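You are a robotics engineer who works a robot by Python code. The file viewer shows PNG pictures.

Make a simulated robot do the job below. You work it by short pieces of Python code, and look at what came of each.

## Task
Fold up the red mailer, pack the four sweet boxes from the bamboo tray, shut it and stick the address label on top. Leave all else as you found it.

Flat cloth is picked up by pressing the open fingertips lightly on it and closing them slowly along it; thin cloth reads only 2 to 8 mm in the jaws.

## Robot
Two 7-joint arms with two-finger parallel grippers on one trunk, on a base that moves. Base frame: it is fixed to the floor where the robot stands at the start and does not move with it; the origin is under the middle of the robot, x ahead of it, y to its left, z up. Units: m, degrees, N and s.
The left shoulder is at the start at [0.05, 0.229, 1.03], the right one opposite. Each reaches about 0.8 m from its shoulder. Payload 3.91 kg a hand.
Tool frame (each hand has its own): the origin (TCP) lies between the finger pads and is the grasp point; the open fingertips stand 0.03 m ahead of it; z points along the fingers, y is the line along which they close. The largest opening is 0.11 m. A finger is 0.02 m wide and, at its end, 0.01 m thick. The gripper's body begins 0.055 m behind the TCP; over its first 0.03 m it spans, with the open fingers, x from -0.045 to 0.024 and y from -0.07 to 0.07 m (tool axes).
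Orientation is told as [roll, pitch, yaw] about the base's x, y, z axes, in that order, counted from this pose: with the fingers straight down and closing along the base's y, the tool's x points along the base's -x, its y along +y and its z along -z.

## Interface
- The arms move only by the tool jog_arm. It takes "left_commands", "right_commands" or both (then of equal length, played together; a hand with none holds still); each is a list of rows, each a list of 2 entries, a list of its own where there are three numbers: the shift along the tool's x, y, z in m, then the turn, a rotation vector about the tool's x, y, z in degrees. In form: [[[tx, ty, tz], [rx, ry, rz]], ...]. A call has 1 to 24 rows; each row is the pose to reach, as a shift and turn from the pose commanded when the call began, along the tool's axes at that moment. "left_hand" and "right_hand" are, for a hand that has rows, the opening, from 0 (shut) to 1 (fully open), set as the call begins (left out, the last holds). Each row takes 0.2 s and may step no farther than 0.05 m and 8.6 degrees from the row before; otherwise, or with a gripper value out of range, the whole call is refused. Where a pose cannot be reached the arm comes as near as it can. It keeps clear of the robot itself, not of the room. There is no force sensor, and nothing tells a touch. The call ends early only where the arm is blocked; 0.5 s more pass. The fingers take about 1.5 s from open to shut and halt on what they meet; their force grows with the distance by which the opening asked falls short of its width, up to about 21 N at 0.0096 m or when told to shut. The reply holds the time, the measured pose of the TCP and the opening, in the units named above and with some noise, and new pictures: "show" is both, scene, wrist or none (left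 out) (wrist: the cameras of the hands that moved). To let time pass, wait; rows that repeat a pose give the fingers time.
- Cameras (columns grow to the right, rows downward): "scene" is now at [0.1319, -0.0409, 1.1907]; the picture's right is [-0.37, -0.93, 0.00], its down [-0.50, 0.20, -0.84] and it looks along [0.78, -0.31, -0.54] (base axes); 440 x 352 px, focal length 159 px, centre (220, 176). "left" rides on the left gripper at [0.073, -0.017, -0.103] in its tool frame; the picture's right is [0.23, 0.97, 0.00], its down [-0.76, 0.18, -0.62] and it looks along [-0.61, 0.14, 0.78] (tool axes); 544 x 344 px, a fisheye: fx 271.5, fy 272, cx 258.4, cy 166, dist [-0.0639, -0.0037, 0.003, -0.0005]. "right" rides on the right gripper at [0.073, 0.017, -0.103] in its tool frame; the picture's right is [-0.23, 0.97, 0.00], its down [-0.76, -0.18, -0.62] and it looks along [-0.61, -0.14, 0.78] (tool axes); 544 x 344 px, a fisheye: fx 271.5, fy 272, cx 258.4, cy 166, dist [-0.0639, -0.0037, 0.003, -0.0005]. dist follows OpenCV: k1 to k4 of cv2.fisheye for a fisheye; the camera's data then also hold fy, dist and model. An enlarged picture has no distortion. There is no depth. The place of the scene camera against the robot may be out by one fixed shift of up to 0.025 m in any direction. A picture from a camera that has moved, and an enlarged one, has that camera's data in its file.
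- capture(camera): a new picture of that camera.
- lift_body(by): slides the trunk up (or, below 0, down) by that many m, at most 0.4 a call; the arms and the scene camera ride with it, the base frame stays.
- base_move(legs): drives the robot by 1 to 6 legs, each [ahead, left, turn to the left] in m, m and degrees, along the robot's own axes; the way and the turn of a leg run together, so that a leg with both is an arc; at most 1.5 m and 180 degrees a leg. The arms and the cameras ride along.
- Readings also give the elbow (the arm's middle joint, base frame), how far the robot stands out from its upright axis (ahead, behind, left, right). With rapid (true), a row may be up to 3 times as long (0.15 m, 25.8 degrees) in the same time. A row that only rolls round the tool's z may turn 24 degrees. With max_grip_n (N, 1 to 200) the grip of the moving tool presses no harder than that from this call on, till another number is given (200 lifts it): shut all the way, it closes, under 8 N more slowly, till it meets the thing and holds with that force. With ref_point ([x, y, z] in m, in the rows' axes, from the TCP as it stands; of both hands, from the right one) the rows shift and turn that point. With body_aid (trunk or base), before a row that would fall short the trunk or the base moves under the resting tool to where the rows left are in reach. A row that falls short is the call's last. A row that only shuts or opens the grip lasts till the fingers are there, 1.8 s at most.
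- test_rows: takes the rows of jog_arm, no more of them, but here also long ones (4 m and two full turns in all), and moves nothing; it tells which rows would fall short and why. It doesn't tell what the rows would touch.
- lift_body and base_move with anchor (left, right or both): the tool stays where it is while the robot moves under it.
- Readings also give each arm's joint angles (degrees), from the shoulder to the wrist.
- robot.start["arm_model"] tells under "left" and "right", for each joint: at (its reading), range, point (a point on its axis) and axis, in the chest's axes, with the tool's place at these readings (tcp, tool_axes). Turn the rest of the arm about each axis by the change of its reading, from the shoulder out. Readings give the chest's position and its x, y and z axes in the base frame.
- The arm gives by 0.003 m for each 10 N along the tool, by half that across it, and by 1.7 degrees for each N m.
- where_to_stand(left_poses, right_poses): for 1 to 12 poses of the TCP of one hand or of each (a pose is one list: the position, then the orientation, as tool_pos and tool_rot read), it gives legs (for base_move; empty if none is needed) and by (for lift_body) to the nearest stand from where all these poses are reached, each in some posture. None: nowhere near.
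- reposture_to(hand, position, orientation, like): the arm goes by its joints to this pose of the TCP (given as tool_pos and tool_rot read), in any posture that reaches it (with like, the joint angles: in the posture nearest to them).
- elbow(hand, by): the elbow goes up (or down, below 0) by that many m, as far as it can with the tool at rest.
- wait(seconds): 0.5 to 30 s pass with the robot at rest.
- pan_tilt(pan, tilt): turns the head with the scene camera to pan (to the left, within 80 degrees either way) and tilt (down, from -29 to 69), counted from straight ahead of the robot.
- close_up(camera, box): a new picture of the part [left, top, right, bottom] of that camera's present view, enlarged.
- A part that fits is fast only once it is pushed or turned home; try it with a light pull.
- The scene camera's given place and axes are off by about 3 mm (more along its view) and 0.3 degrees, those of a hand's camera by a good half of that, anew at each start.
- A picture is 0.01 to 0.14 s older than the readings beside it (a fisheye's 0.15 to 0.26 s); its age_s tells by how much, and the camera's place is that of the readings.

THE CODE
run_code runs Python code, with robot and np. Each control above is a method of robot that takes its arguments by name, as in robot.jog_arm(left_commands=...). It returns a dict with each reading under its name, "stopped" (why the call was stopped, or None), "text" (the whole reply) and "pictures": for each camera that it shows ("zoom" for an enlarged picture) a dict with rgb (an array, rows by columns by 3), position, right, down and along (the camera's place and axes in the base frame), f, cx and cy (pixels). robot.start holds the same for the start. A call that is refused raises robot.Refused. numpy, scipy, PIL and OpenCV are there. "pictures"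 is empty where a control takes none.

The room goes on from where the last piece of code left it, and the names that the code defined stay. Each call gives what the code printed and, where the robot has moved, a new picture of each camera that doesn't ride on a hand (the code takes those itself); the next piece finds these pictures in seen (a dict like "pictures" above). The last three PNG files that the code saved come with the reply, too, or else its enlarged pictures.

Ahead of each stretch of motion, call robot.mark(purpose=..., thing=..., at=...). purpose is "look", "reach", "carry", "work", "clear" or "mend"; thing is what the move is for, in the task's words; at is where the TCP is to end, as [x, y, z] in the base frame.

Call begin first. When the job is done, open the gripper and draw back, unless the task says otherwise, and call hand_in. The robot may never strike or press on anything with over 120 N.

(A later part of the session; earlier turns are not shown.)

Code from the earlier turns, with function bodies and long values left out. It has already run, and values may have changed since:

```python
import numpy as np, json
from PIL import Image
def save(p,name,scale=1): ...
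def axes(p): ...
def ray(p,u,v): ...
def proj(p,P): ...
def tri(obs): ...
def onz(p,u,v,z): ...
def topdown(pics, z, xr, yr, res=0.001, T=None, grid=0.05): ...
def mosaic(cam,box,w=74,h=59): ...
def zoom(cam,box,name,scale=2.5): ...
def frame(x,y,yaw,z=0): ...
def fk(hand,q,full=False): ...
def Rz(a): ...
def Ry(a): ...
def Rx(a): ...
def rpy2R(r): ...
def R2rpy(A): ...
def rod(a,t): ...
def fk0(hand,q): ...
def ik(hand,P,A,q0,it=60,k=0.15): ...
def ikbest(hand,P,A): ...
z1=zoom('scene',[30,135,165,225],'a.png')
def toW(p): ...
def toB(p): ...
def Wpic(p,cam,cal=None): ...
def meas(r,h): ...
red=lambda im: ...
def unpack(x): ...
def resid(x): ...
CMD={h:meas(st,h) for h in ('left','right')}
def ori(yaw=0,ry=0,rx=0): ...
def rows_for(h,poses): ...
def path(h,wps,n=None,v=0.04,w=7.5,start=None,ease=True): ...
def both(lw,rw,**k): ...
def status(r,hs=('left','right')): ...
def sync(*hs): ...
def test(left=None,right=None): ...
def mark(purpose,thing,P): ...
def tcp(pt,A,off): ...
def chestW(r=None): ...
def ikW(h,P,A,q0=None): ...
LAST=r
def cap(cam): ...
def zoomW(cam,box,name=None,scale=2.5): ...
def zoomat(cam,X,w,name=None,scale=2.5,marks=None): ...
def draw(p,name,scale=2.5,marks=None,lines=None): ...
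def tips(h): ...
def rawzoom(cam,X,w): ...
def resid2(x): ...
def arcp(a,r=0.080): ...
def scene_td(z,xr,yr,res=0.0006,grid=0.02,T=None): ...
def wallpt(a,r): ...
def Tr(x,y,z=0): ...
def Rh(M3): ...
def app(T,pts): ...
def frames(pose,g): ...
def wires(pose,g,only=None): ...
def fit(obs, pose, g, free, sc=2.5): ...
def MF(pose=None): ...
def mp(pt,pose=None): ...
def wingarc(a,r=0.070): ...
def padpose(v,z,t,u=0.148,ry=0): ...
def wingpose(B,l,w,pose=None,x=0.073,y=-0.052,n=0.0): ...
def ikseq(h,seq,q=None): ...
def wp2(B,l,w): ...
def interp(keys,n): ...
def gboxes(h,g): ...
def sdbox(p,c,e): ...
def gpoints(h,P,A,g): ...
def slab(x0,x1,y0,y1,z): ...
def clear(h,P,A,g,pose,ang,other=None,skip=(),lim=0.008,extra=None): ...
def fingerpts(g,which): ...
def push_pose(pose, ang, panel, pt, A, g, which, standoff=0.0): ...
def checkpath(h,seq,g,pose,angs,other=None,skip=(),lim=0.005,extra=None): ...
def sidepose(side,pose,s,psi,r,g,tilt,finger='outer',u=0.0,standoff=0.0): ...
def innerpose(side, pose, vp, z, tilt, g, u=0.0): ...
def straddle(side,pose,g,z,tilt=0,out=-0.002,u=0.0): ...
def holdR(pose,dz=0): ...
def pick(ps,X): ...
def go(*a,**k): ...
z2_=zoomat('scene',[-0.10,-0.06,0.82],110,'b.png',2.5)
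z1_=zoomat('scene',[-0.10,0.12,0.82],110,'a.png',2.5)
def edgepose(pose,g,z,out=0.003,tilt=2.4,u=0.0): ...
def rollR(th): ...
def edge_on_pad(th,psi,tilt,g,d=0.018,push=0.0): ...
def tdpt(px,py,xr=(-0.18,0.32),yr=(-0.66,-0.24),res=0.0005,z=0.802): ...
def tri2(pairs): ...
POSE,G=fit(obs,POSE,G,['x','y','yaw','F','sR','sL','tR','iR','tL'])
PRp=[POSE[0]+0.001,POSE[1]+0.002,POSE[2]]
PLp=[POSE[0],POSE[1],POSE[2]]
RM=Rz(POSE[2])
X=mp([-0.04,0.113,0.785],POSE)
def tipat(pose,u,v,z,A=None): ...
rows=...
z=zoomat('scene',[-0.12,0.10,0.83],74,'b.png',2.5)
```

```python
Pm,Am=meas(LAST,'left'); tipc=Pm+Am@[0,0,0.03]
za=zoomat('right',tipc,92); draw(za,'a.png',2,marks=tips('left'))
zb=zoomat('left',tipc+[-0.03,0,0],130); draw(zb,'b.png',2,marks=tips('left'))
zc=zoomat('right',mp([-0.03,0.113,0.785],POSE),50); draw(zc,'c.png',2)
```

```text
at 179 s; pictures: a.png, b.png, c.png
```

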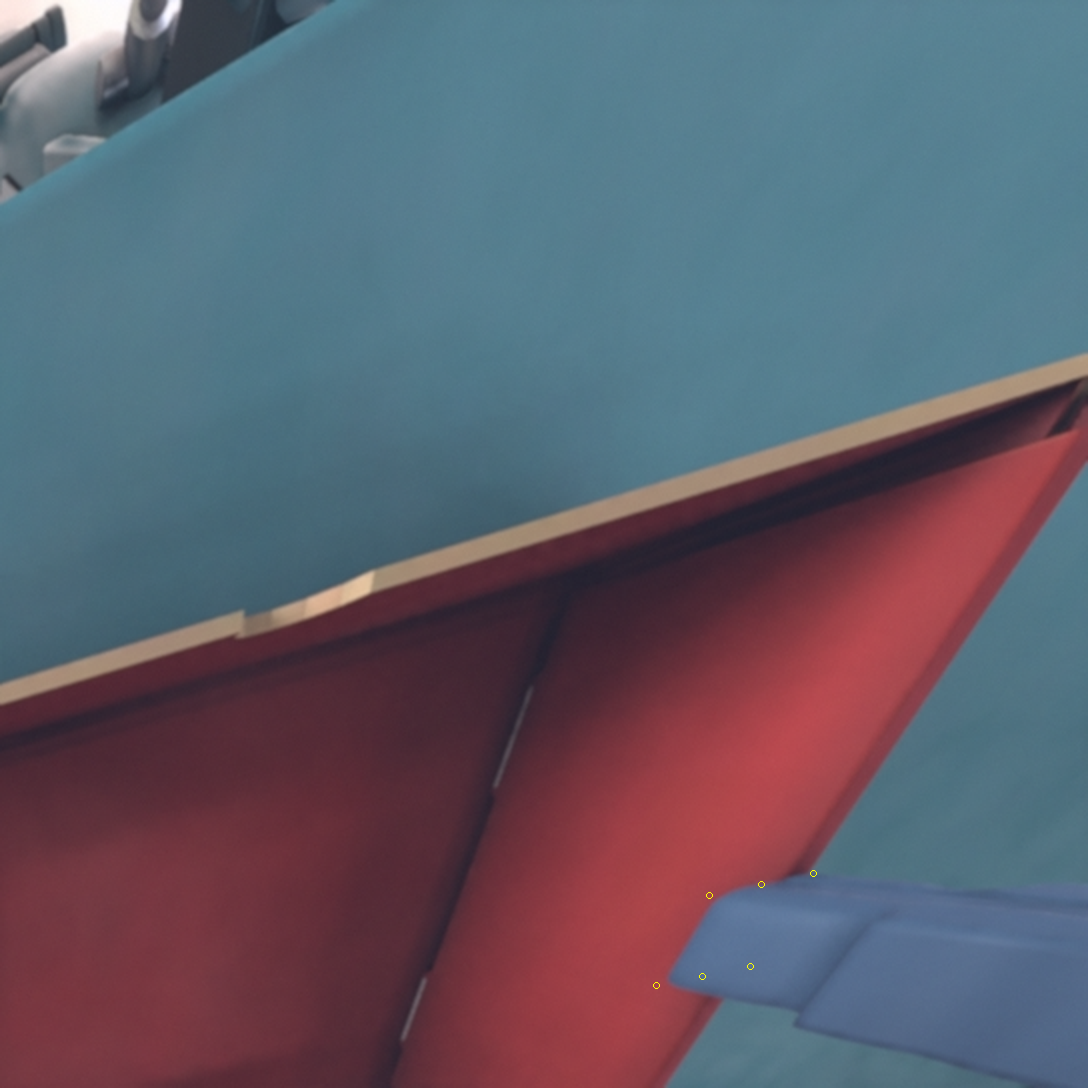

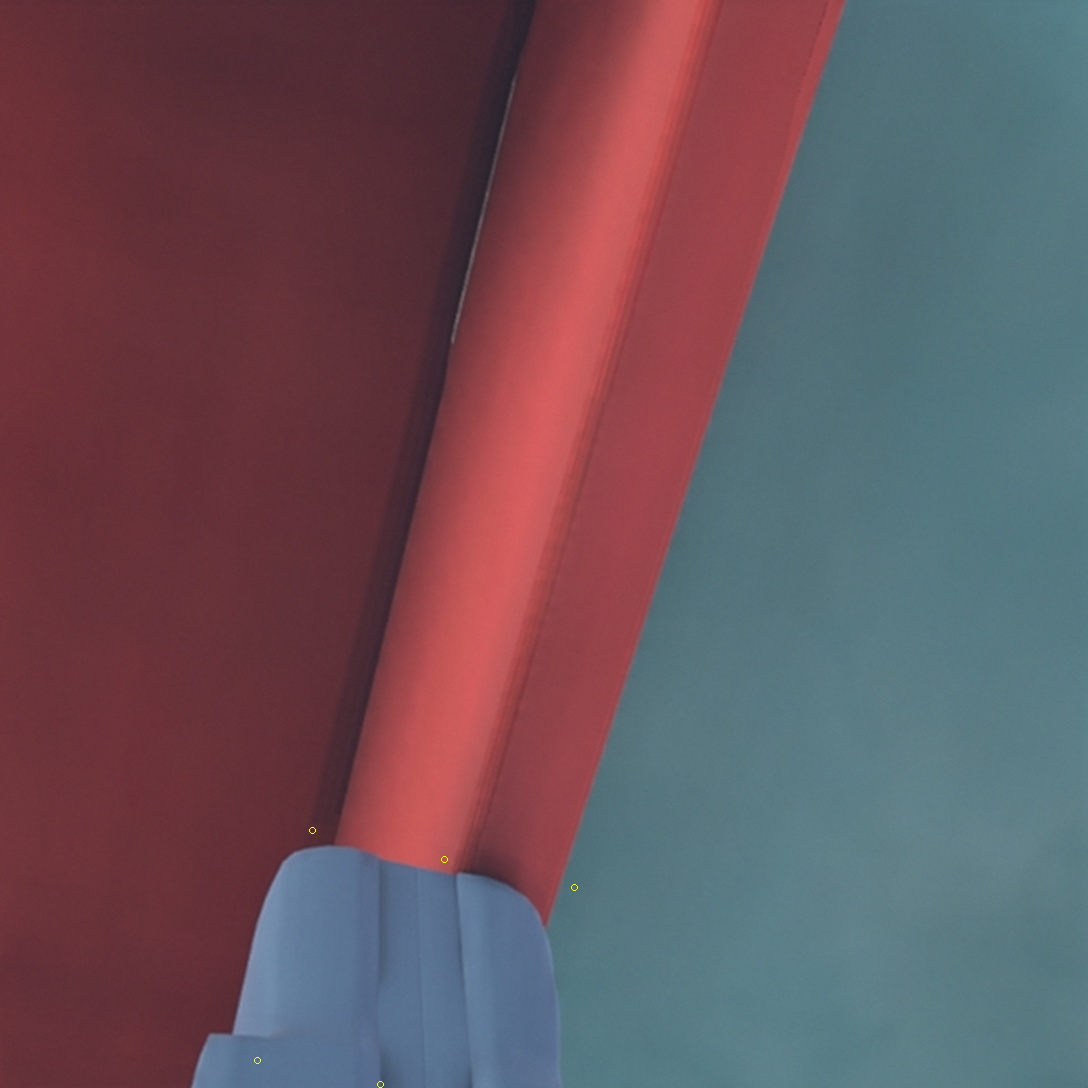

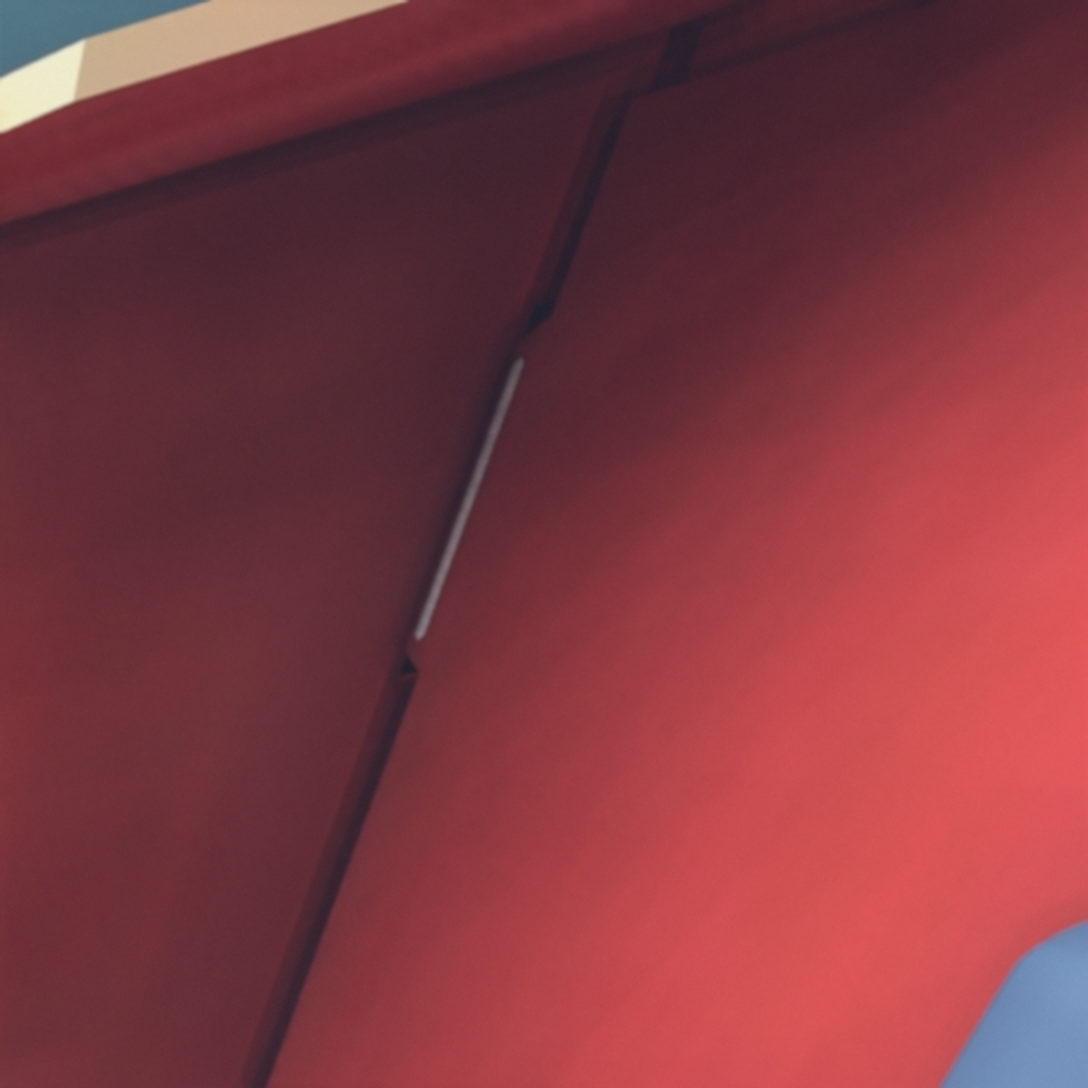

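```python
Pl,Al=CMD['left']
go(left=[(Pl+[0,0,-0.002],Al),(Pl+[0,0,-0.004],Al)])
zc=zoomat('right',mp([-0.03,0.113,0.785],POSE),50); draw(zc,'c.png',2)
z=zoomat('scene',[-0.12,0.10,0.83],74,'b.png',2.5)
```

```text
left: P=[-0.0826  0.0974  0.8917] err_mm=[ 0.7 -0.8  8.2] rot_err=[ 0.2 -0.1 -0.1] gap=0.0 q=[84.1, 35.0, -90.5, 113.5, 84.0, -88.4, 78.2]
at 179 s; pictures: scene, c.png, b.png
```

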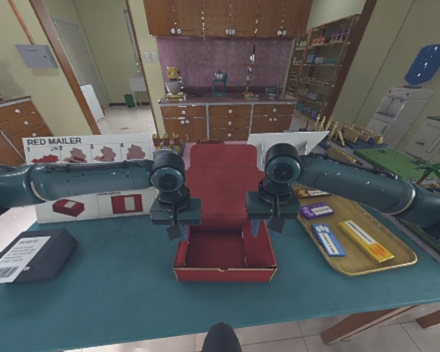

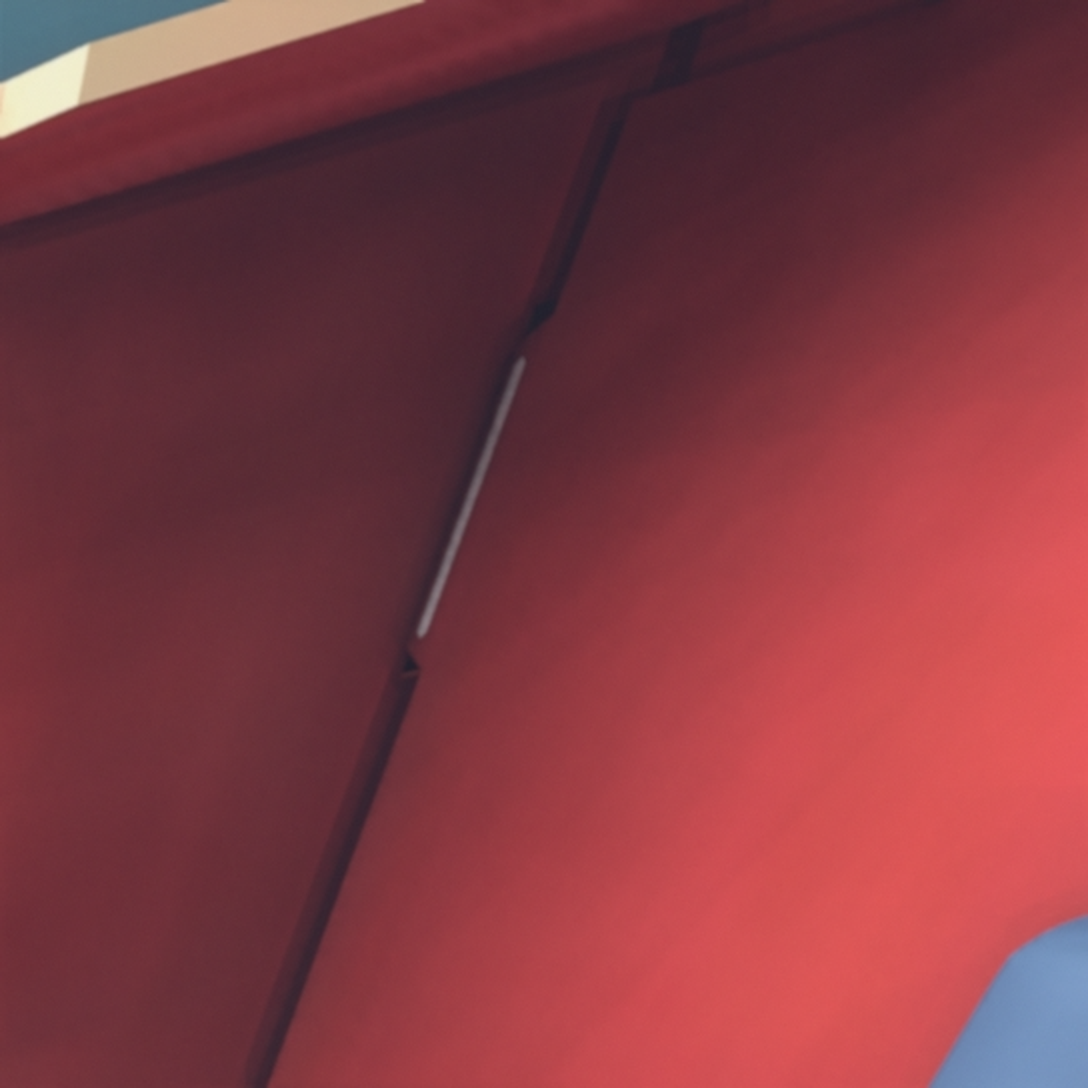

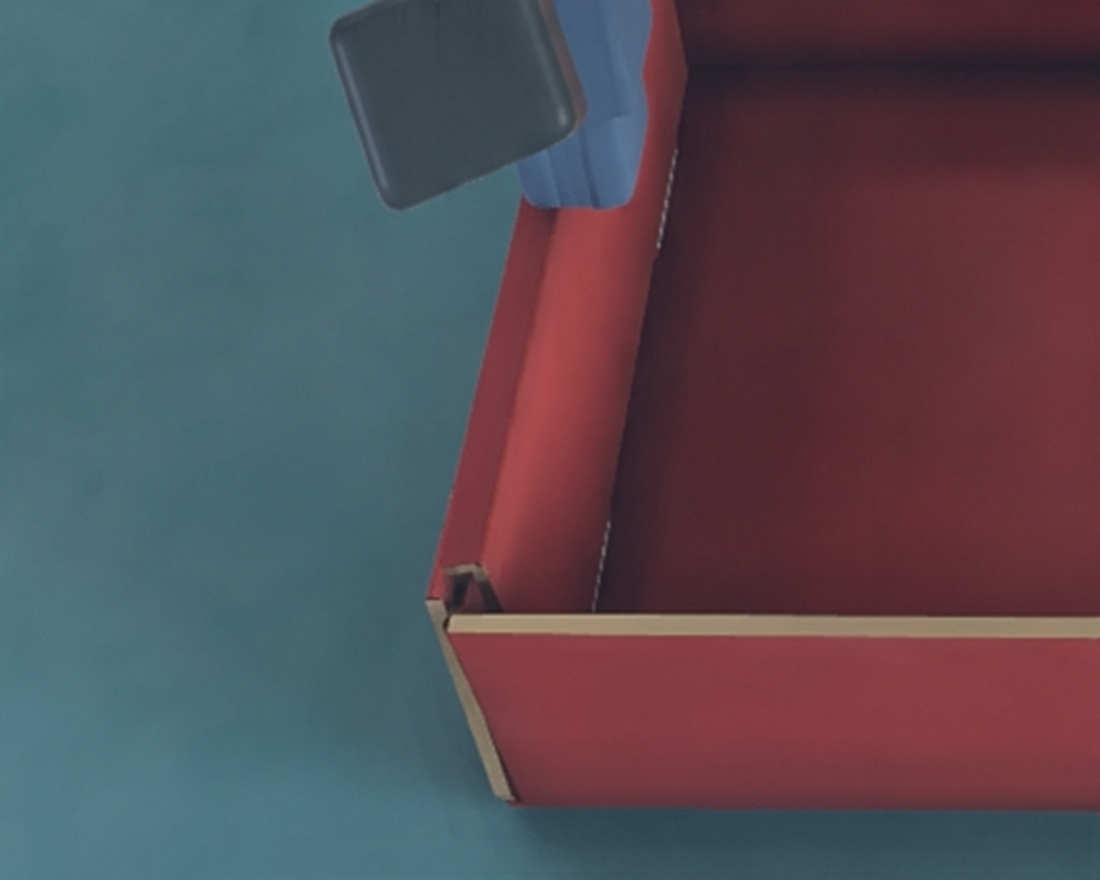

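```python
im=Image.fromarray(z2_['rgb']).crop((265,185,345,255)).resize((1040,910),Image.BICUBIC); im=Image.fromarray(np.clip(np.array(im)*1.8,0,255).astype(np.uint8)); im.save('a.png')
im=Image.fromarray(zc['rgb']).crop((170,270,260,360)).resize((990,990),Image.BICUBIC); im=Image.fromarray(np.clip(np.array(im)*2.5,0,255).astype(np.uint8)); im.save('b.png')
im=Image.fromarray(z1_['rgb']); im.resize((1100,880)).save('c.png')
```

```text
at 179 s; pictures: a.png, b.png, c.png
```

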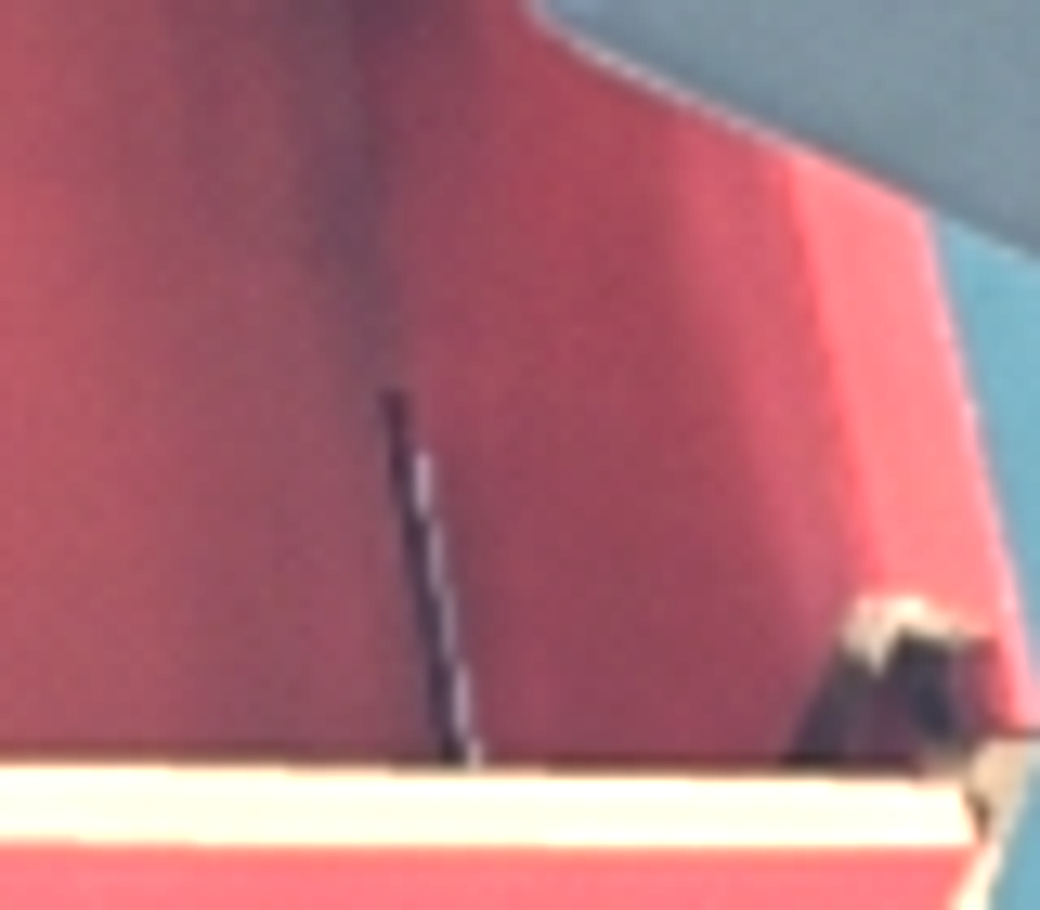

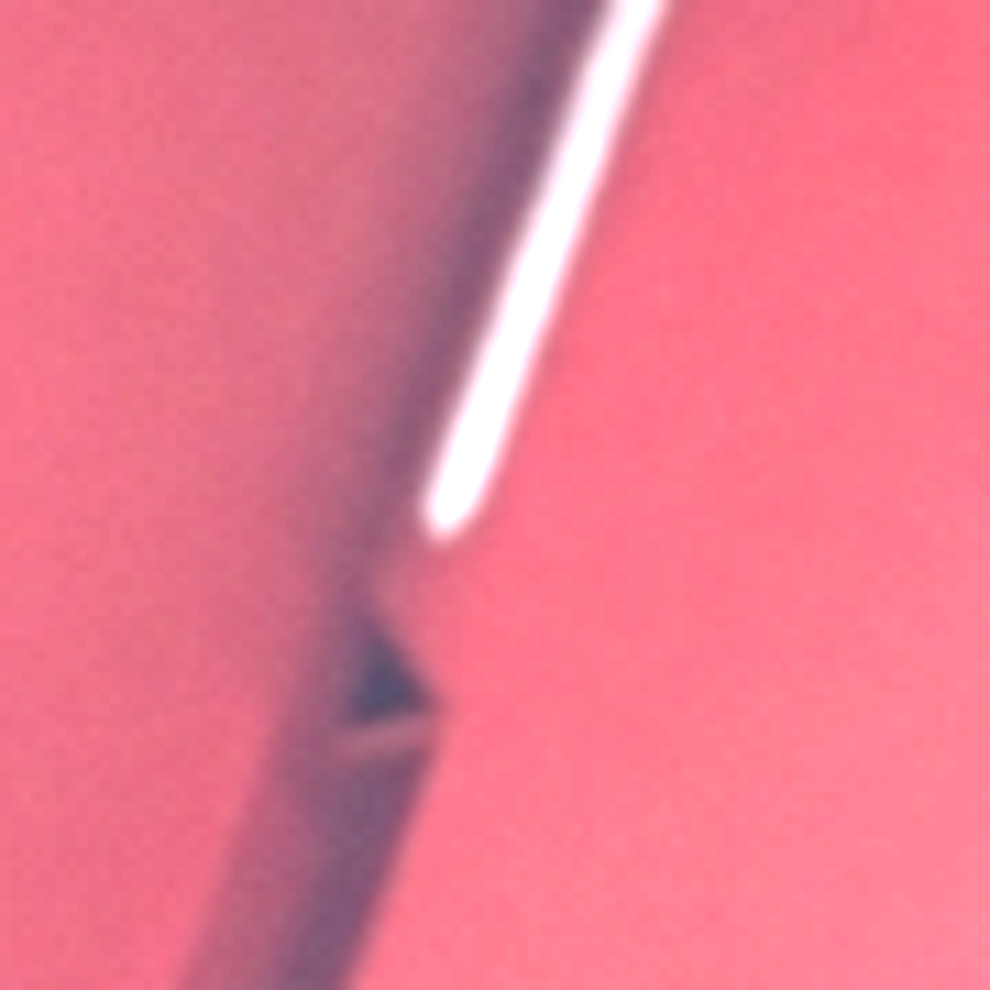

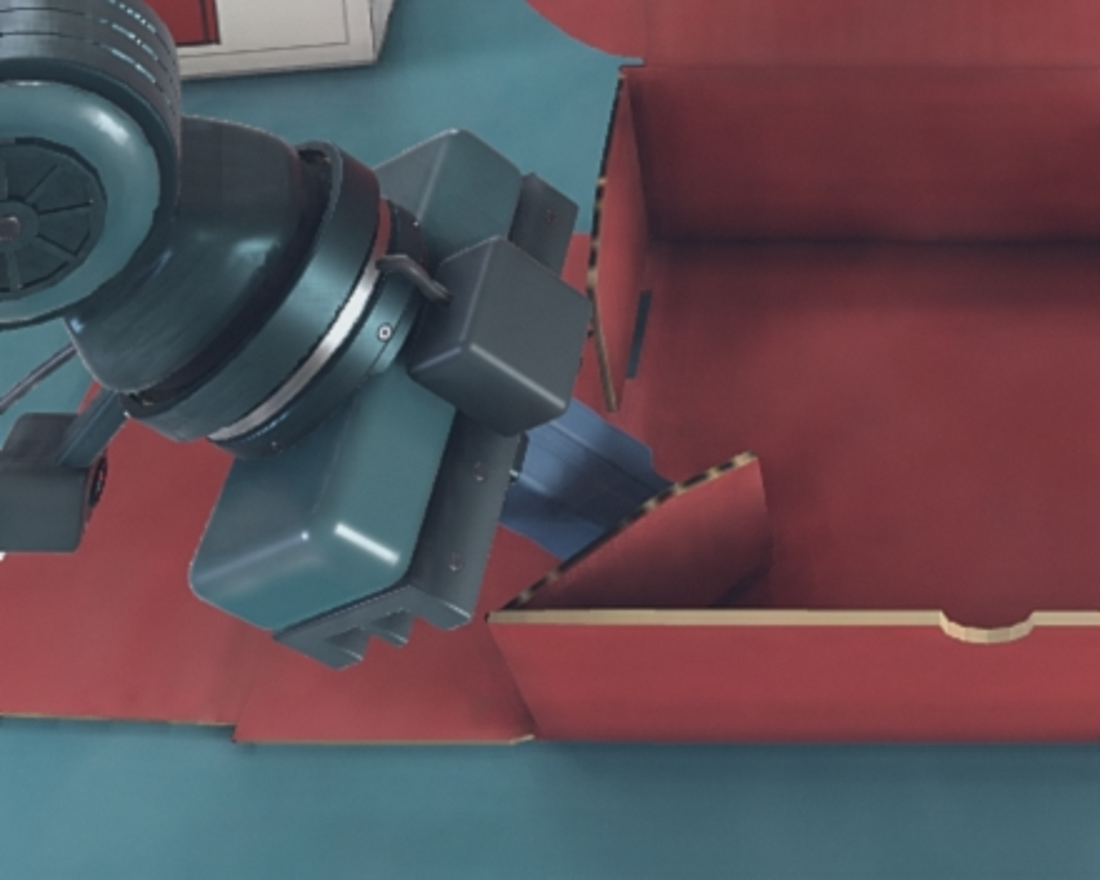

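```python
zs=zoomat('scene',[-0.08,-0.015,0.82],140,'a.png',2.5)
POSE=[POSE[0]-0.0005,POSE[1]-0.0018,POSE[2]]; PRp=[POSE[0]+0.001,POSE[1]+0.002,POSE[2]]; PLp=list(POSE)
draw(zs,'a.png',2.5,lines=wires(POSE,G,['F','sR','iR','sL']))
def pst(side,pose,vc,z,pitch,tilt,u=-0.022):
    # centre of the fingertips' lowest edge at (u, +-vc, z); tips lead outward by tilt
    sg=1 if side=='L' else -1; A=Rz(pose[2])@ori(0,ry=pitch,rx=sg*tilt)
    return (tcp(mp([u,sg*vc,z],pose),A,[-0.01,0,0.03]),A)
keys=[(0.112,0.880,6,0),(0.116,0.868,13,0),(0.115,0.850,19,0),(0.108,0.835,23,0),(0.104,0.824,25,1)]
A1=[pst('R',PRp,*k) for k in keys]
keys2=[(0.106,0.818,25,2),(0.109,0.811,25,3),(0.112,0.805,25,3),(0.114,0.802,25,3)]
A2=[pst('R',PRp,*k) for k in keys2]
A3=[pst('R',PRp,vc,0.801,25,3) for vc in (0.117,0.1195,0.121)]
an={**G,'sR':90,'tR':70,'iR':110}
checkpath('right',A1,0.04,PRp,G,(*meas(LAST,'left'),0),lim=0.008)
checkpath('right',A2+A3,[0.036,0.03,0.024,0.024,0.02,0.015,0.012],PRp,an,(*meas(LAST,'left'),0),lim=0.012)
test(right=A1+A2+A3); print(CMD['right'][0],A1[0][0]); print(ikseq('right',A1+A2+A3)[-1])
P,A=A3[-1]; print([np.round(np.linalg.inv(MF(PRp))@np.r_[P+A@o,1],4) for o in ([-0.024,0,-0.055],[-0.045,0,-0.072],[0,0,-0.055])])
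```

```text
right 2 ['f+tip/iR:6']
right 3 ['f-tip/sR:2', 'f-tip/tR:2', 'f+tip/iR:0']
right 4 ['f-mid/eFR:5', 'f-mid/sR:-2', 'f-mid/tR:-2', 'f+tip/iR:-3']
right 0 ['f-mid/eFR:4', 'f-mid/sR:1', 'f-mid/tR:1', 'f-mid/iR:7']
right 1 ['f-mid/eFR:3', 'f-mid/sR:-0', 'f-mid/tR:-0', 'f-mid/iR:6']
right 2 ['f-mid/eFR:3', 'f-mid/sR:-0', 'f-mid/tR:-0', 'f-mid/iR:6']
right 3 ['f-mid/eFR:5', 'f-mid/eBR:11', 'f-mid/sR:1', 'f-mid/tR:1', 'f-mid/iR:7']
right 4 ['f-mid/eFR:6', 'f-mid/eBR:11', 'f-mid/sR:2', 'f-mid/tR:2', 'f-mid/iR:8']
right 5 ['f-mid/eFR:6', 'f-mid/eBR:11', 'f-mid/sR:2', 'f-mid/tR:2', 'f+tip/iR:3']
right 6 ['f+tip/eFR:4', 'f-mid/eBR:11', 'f-mid/sR:2', 'f-mid/tR:2', 'f+tip/iR:1']
TEST 12 every row is in reach
[-0.0819 -0.1193  0.9137] [-0.1127 -0.1265  0.9109]
(array([ 81.,  33., -99.,  97., 102., -90.,  65.]), np.float64(0.0), 25)
[array([ 0.0266, -0.1173,  0.872 ,  1.    ]), array([ 0.0528, -0.1169,  0.8785,  1.    ]), array([ 0.0049, -0.1167,  0.8822,  1.    ])]
at 179 s; pictures: scene, a.png
```

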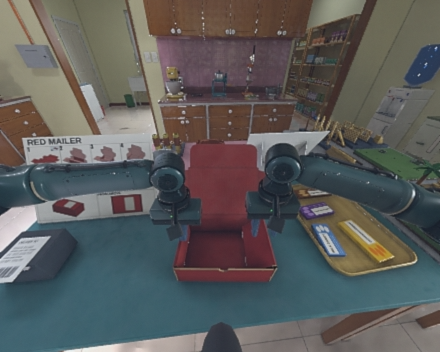

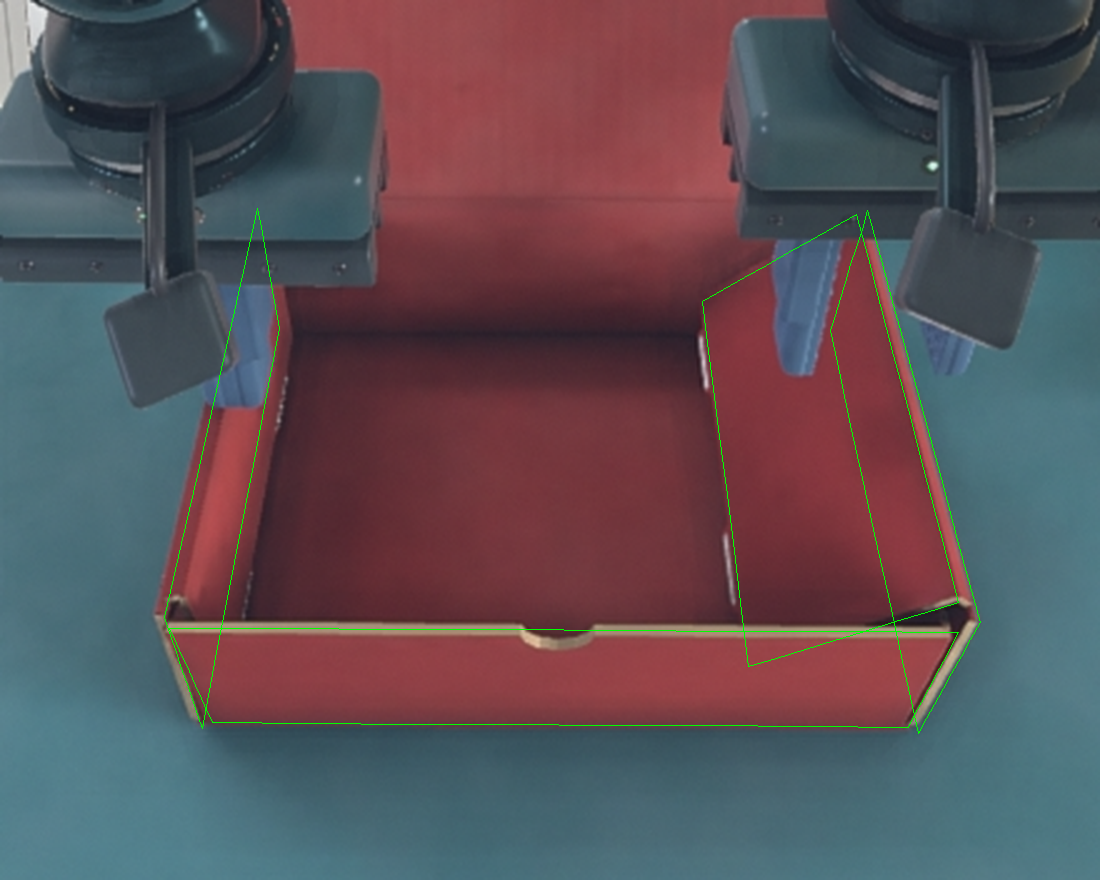

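```python
obs=[(zs,'F',(-0.0795,0),(557,628)),(zs,'F',(-0.0795,0.1185),(165,626)),(zs,'F',(-0.0795,-0.1185),(951,632)),(zs,'F',(0,0.1185,-0.0013),(202,724)),(zs,'F',(0,-0.1185,-0.0013),(908,729))]
POSE,G=fit(obs,POSE,G,['x','y','yaw','F'])
PRp=[POSE[0]+0.001,POSE[1]+0.002,POSE[2]]; PLp=list(POSE); RM=Rz(POSE[2])
zr=cap('right'); draw(zr,'b.png',2,lines=wires(PRp,G,['sR','iR','sL','B']))
print(CMD['right'], meas(LAST,'right'))
```

```text
fit [-0.0838 -0.0148 -0.3592] {'F': 86.7} res [ 0.  0. -1. -0.  1. -1.  4.  1. -5.  1.]
(array([-0.0819, -0.1193,  0.9137]), array([[-1.    ,  0.0006, -0.0087],
       [ 0.0006,  1.    , -0.0017],
       [ 0.0087, -0.0017, -1.    ]])) (array([-0.0833, -0.118 ,  0.9135]), array([[-1.    ,  0.0006, -0.007 ],
       [ 0.0006,  1.    , -0.0017],
       [ 0.007 , -0.0017, -1.    ]]))
at 179 s; pictures: b.png
```

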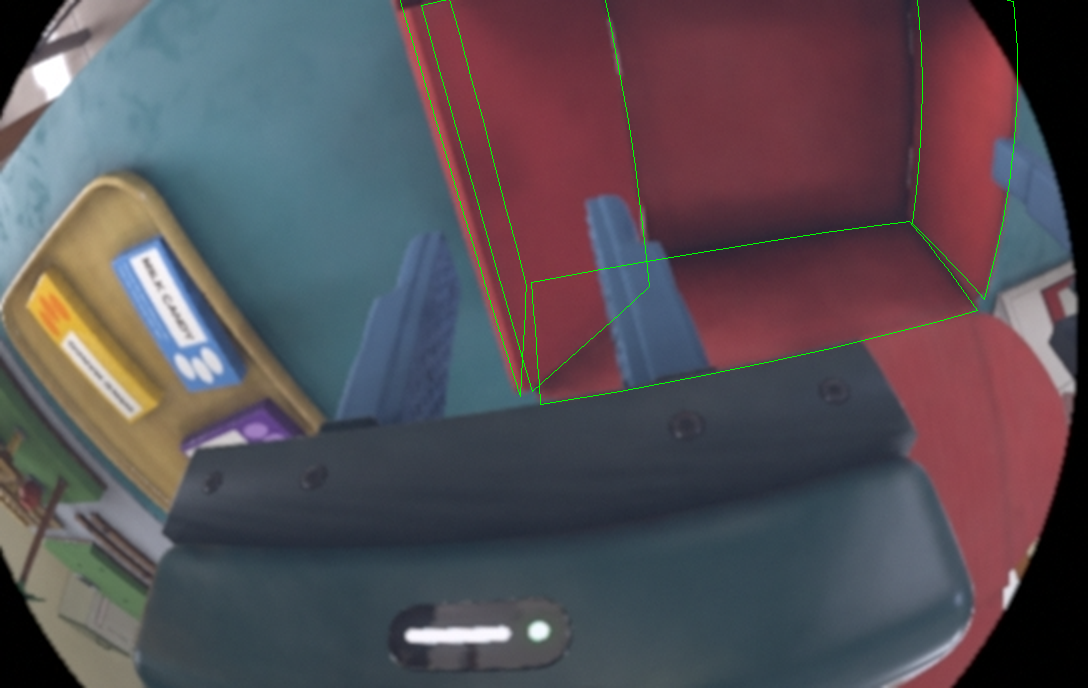

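```python
c=robot.capture(camera='right'); print([k for k in c.keys()])
PRp=[POSE[0]+0.001,POSE[1]+0.001,POSE[2]]
keys=[(0.112,0.880,6,0,-0.006),(0.116,0.868,13,0,-0.012),(0.115,0.850,19,0,-0.018),(0.109,0.835,23,0,-0.021),(0.105,0.824,25,1,-0.022)]
A1=[pst('R',PRp,*k) for k in keys]
A2=[pst('R',PRp,*k) for k in [(0.106,0.818,25,2),(0.109,0.811,25,3),(0.112,0.805,25,3),(0.114,0.802,25,3)]]
A3=[pst('R',PRp,vc,0.801,25,3) for vc in (0.117,0.1195,0.121)]
Pl,Al=CMD['left']
mark('mend','red mailer right side wall tabs',A3[-1][0])
go(left=[(Pl+[0,0,0.002],Al),(Pl+[0,0,0.004],Al)],right=A1,quiet=True)
go(right=A2,rh=0.024/0.11,quiet=True)
go(right=A3+A3[-1:],rh=0,grip=5)
zl=zoomat('left',mp([0,-0.113,0.80],POSE),120); draw(zl,'a.png',2)
zr=zoomat('right',mp([-0.03,-0.113,0.785],POSE),120); draw(zr,'b.png',2)
z=zoomat('scene',[-0.10,-0.11,0.82],74,'c.png',2.5)
```

```text
['stopped', 'text', 'taken', 'pictures']
right: P=[-0.101  -0.1314  0.8313] err_mm=[ 0.9  1.7 -1.1] rot_err=[ 0.2 -0.4 -0.1] gap=0.0123 q=[66.9, 32.4, -80.5, 97.0, 91.5, -102.3, 66.3]
at 184 s; pictures: scene, a.png, b.png, c.png
```

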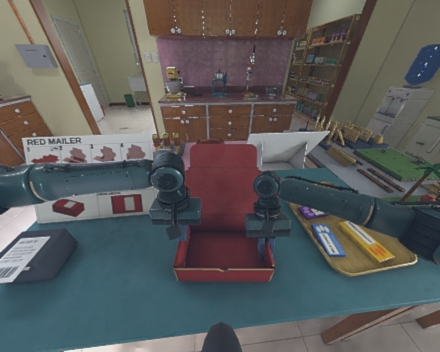

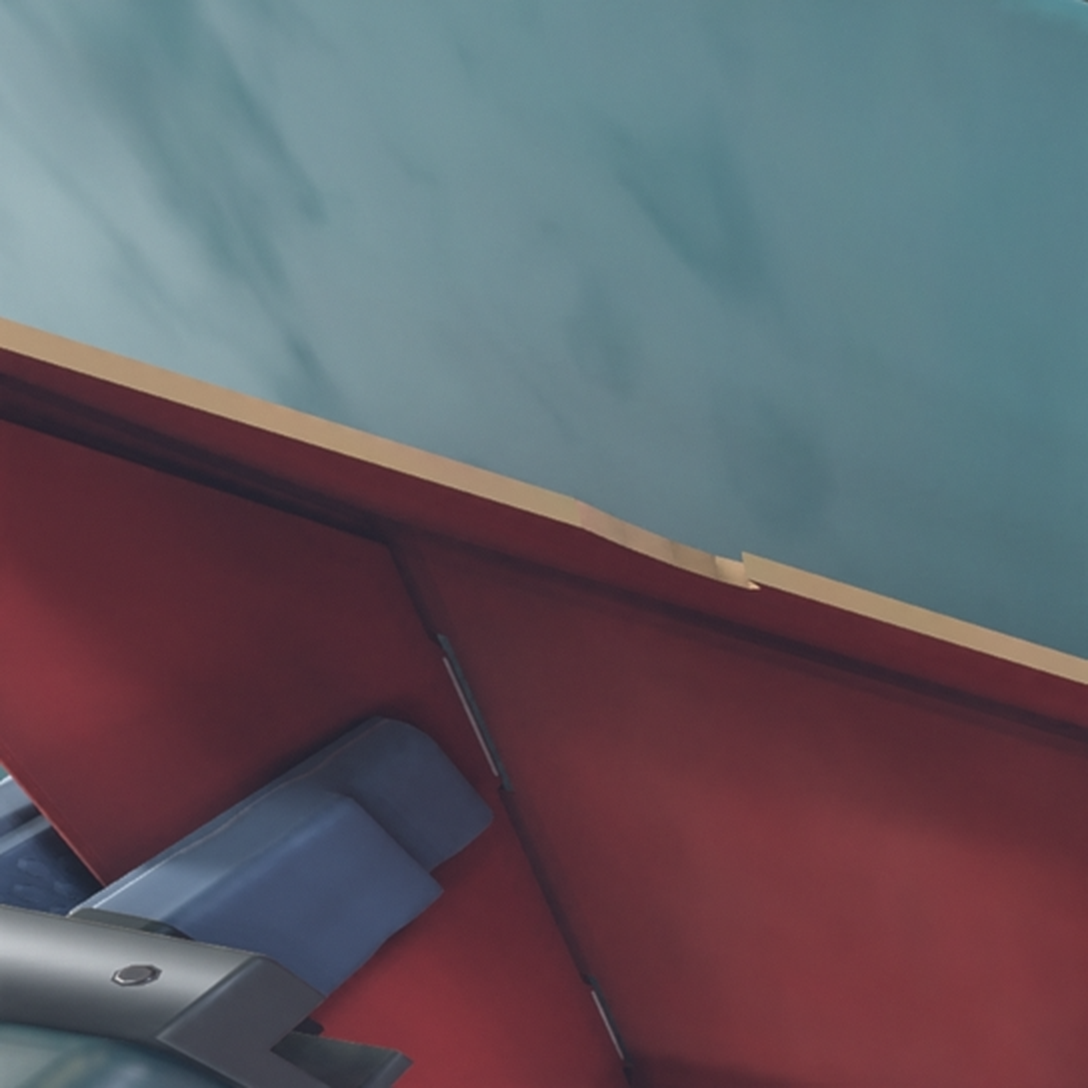

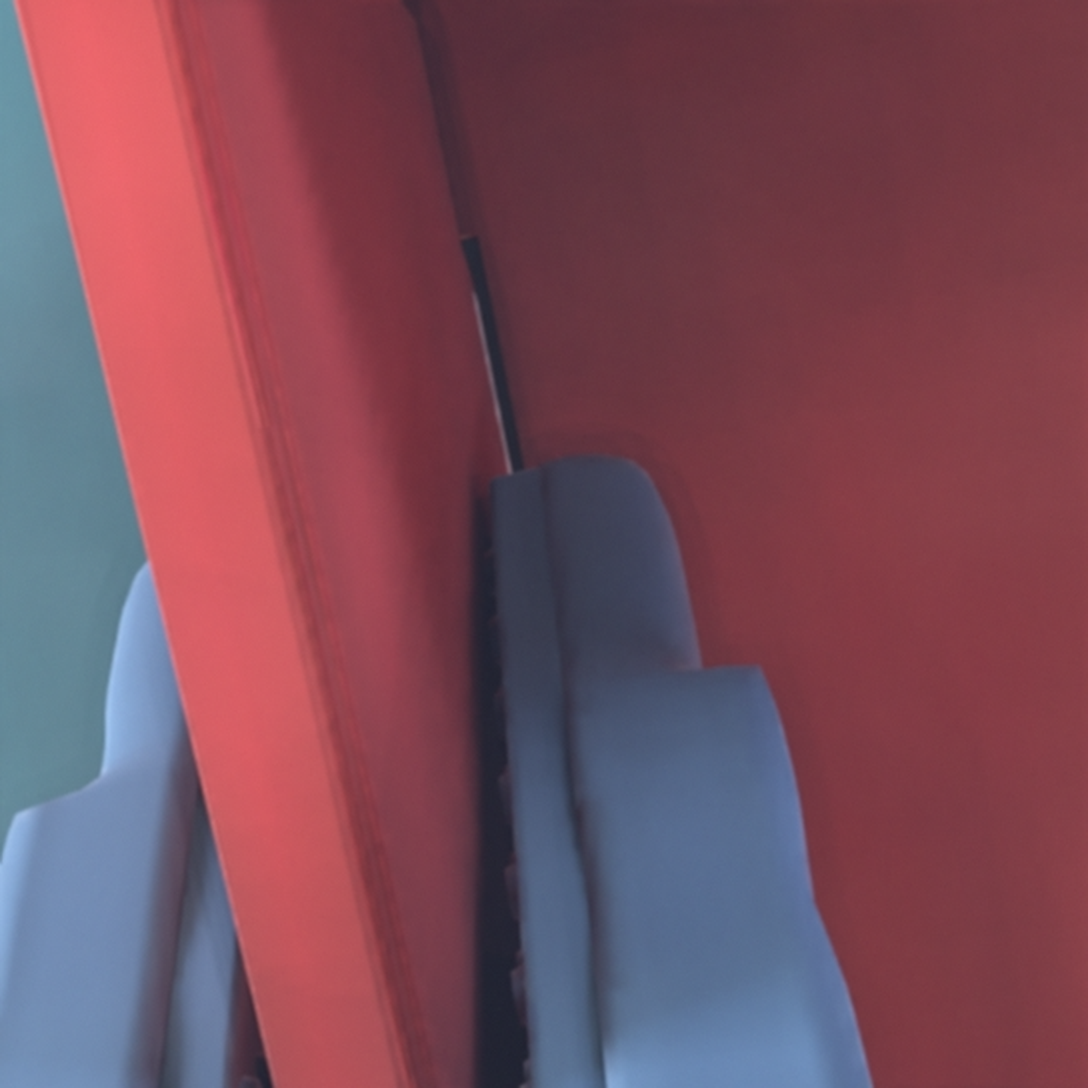

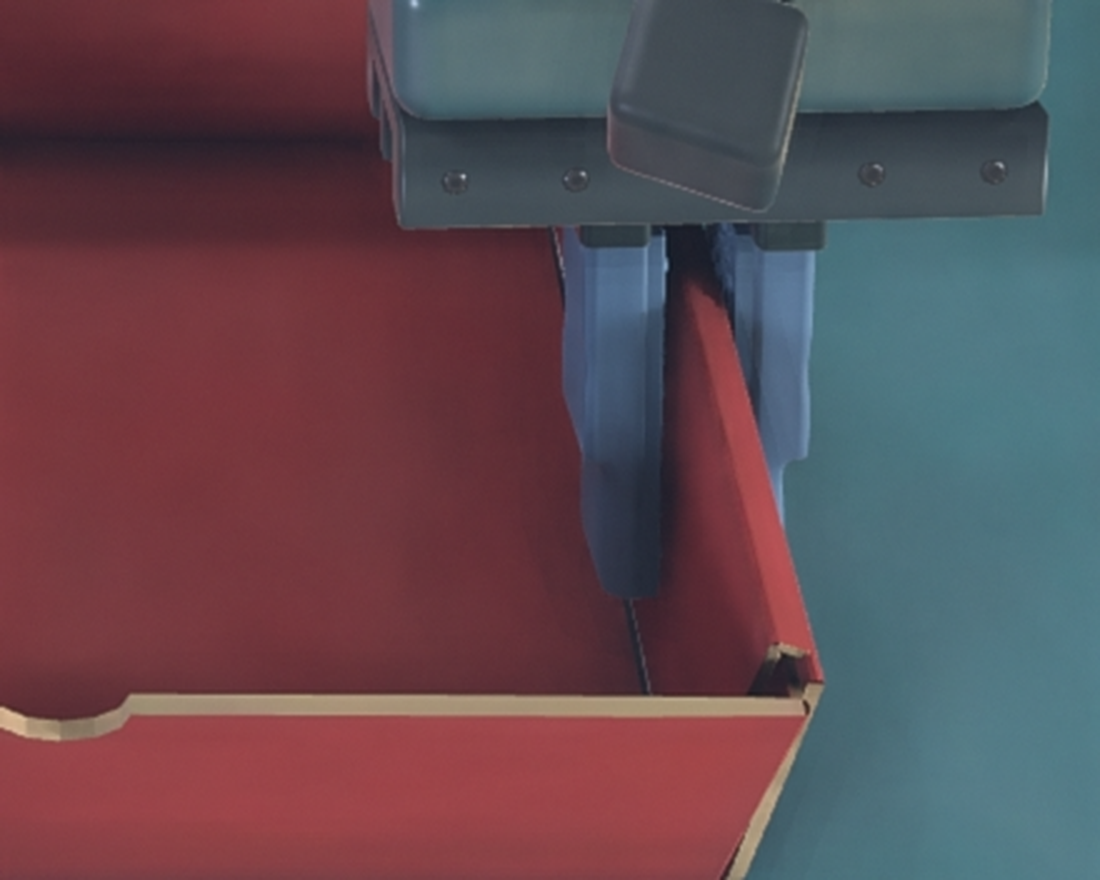

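```python
Pr,Ar=CMD['right']
go(right=[(Pr+[0,0,-d],Ar) for d in (0.003,0.007,0.010)])
zl=zoomat('left',mp([0,-0.113,0.80],POSE),120); draw(zl,'a.png',2)
zr=zoomat('right',mp([-0.03,-0.113,0.785],POSE),120); draw(zr,'b.png',2)
z=zoomat('scene',[-0.10,-0.11,0.82],74,'c.png',2.5)
```

```text
right: P=[-0.1006 -0.1306  0.8273] err_mm=[1.3 2.5 4.9] rot_err=[ 0.6 -0.8  0.2] gap=0.0114 q=[66.3, 32.5, -80.5, 96.9, 90.7, -101.5, 65.5]
at 186 s; pictures: scene, a.png, b.png, c.png
```

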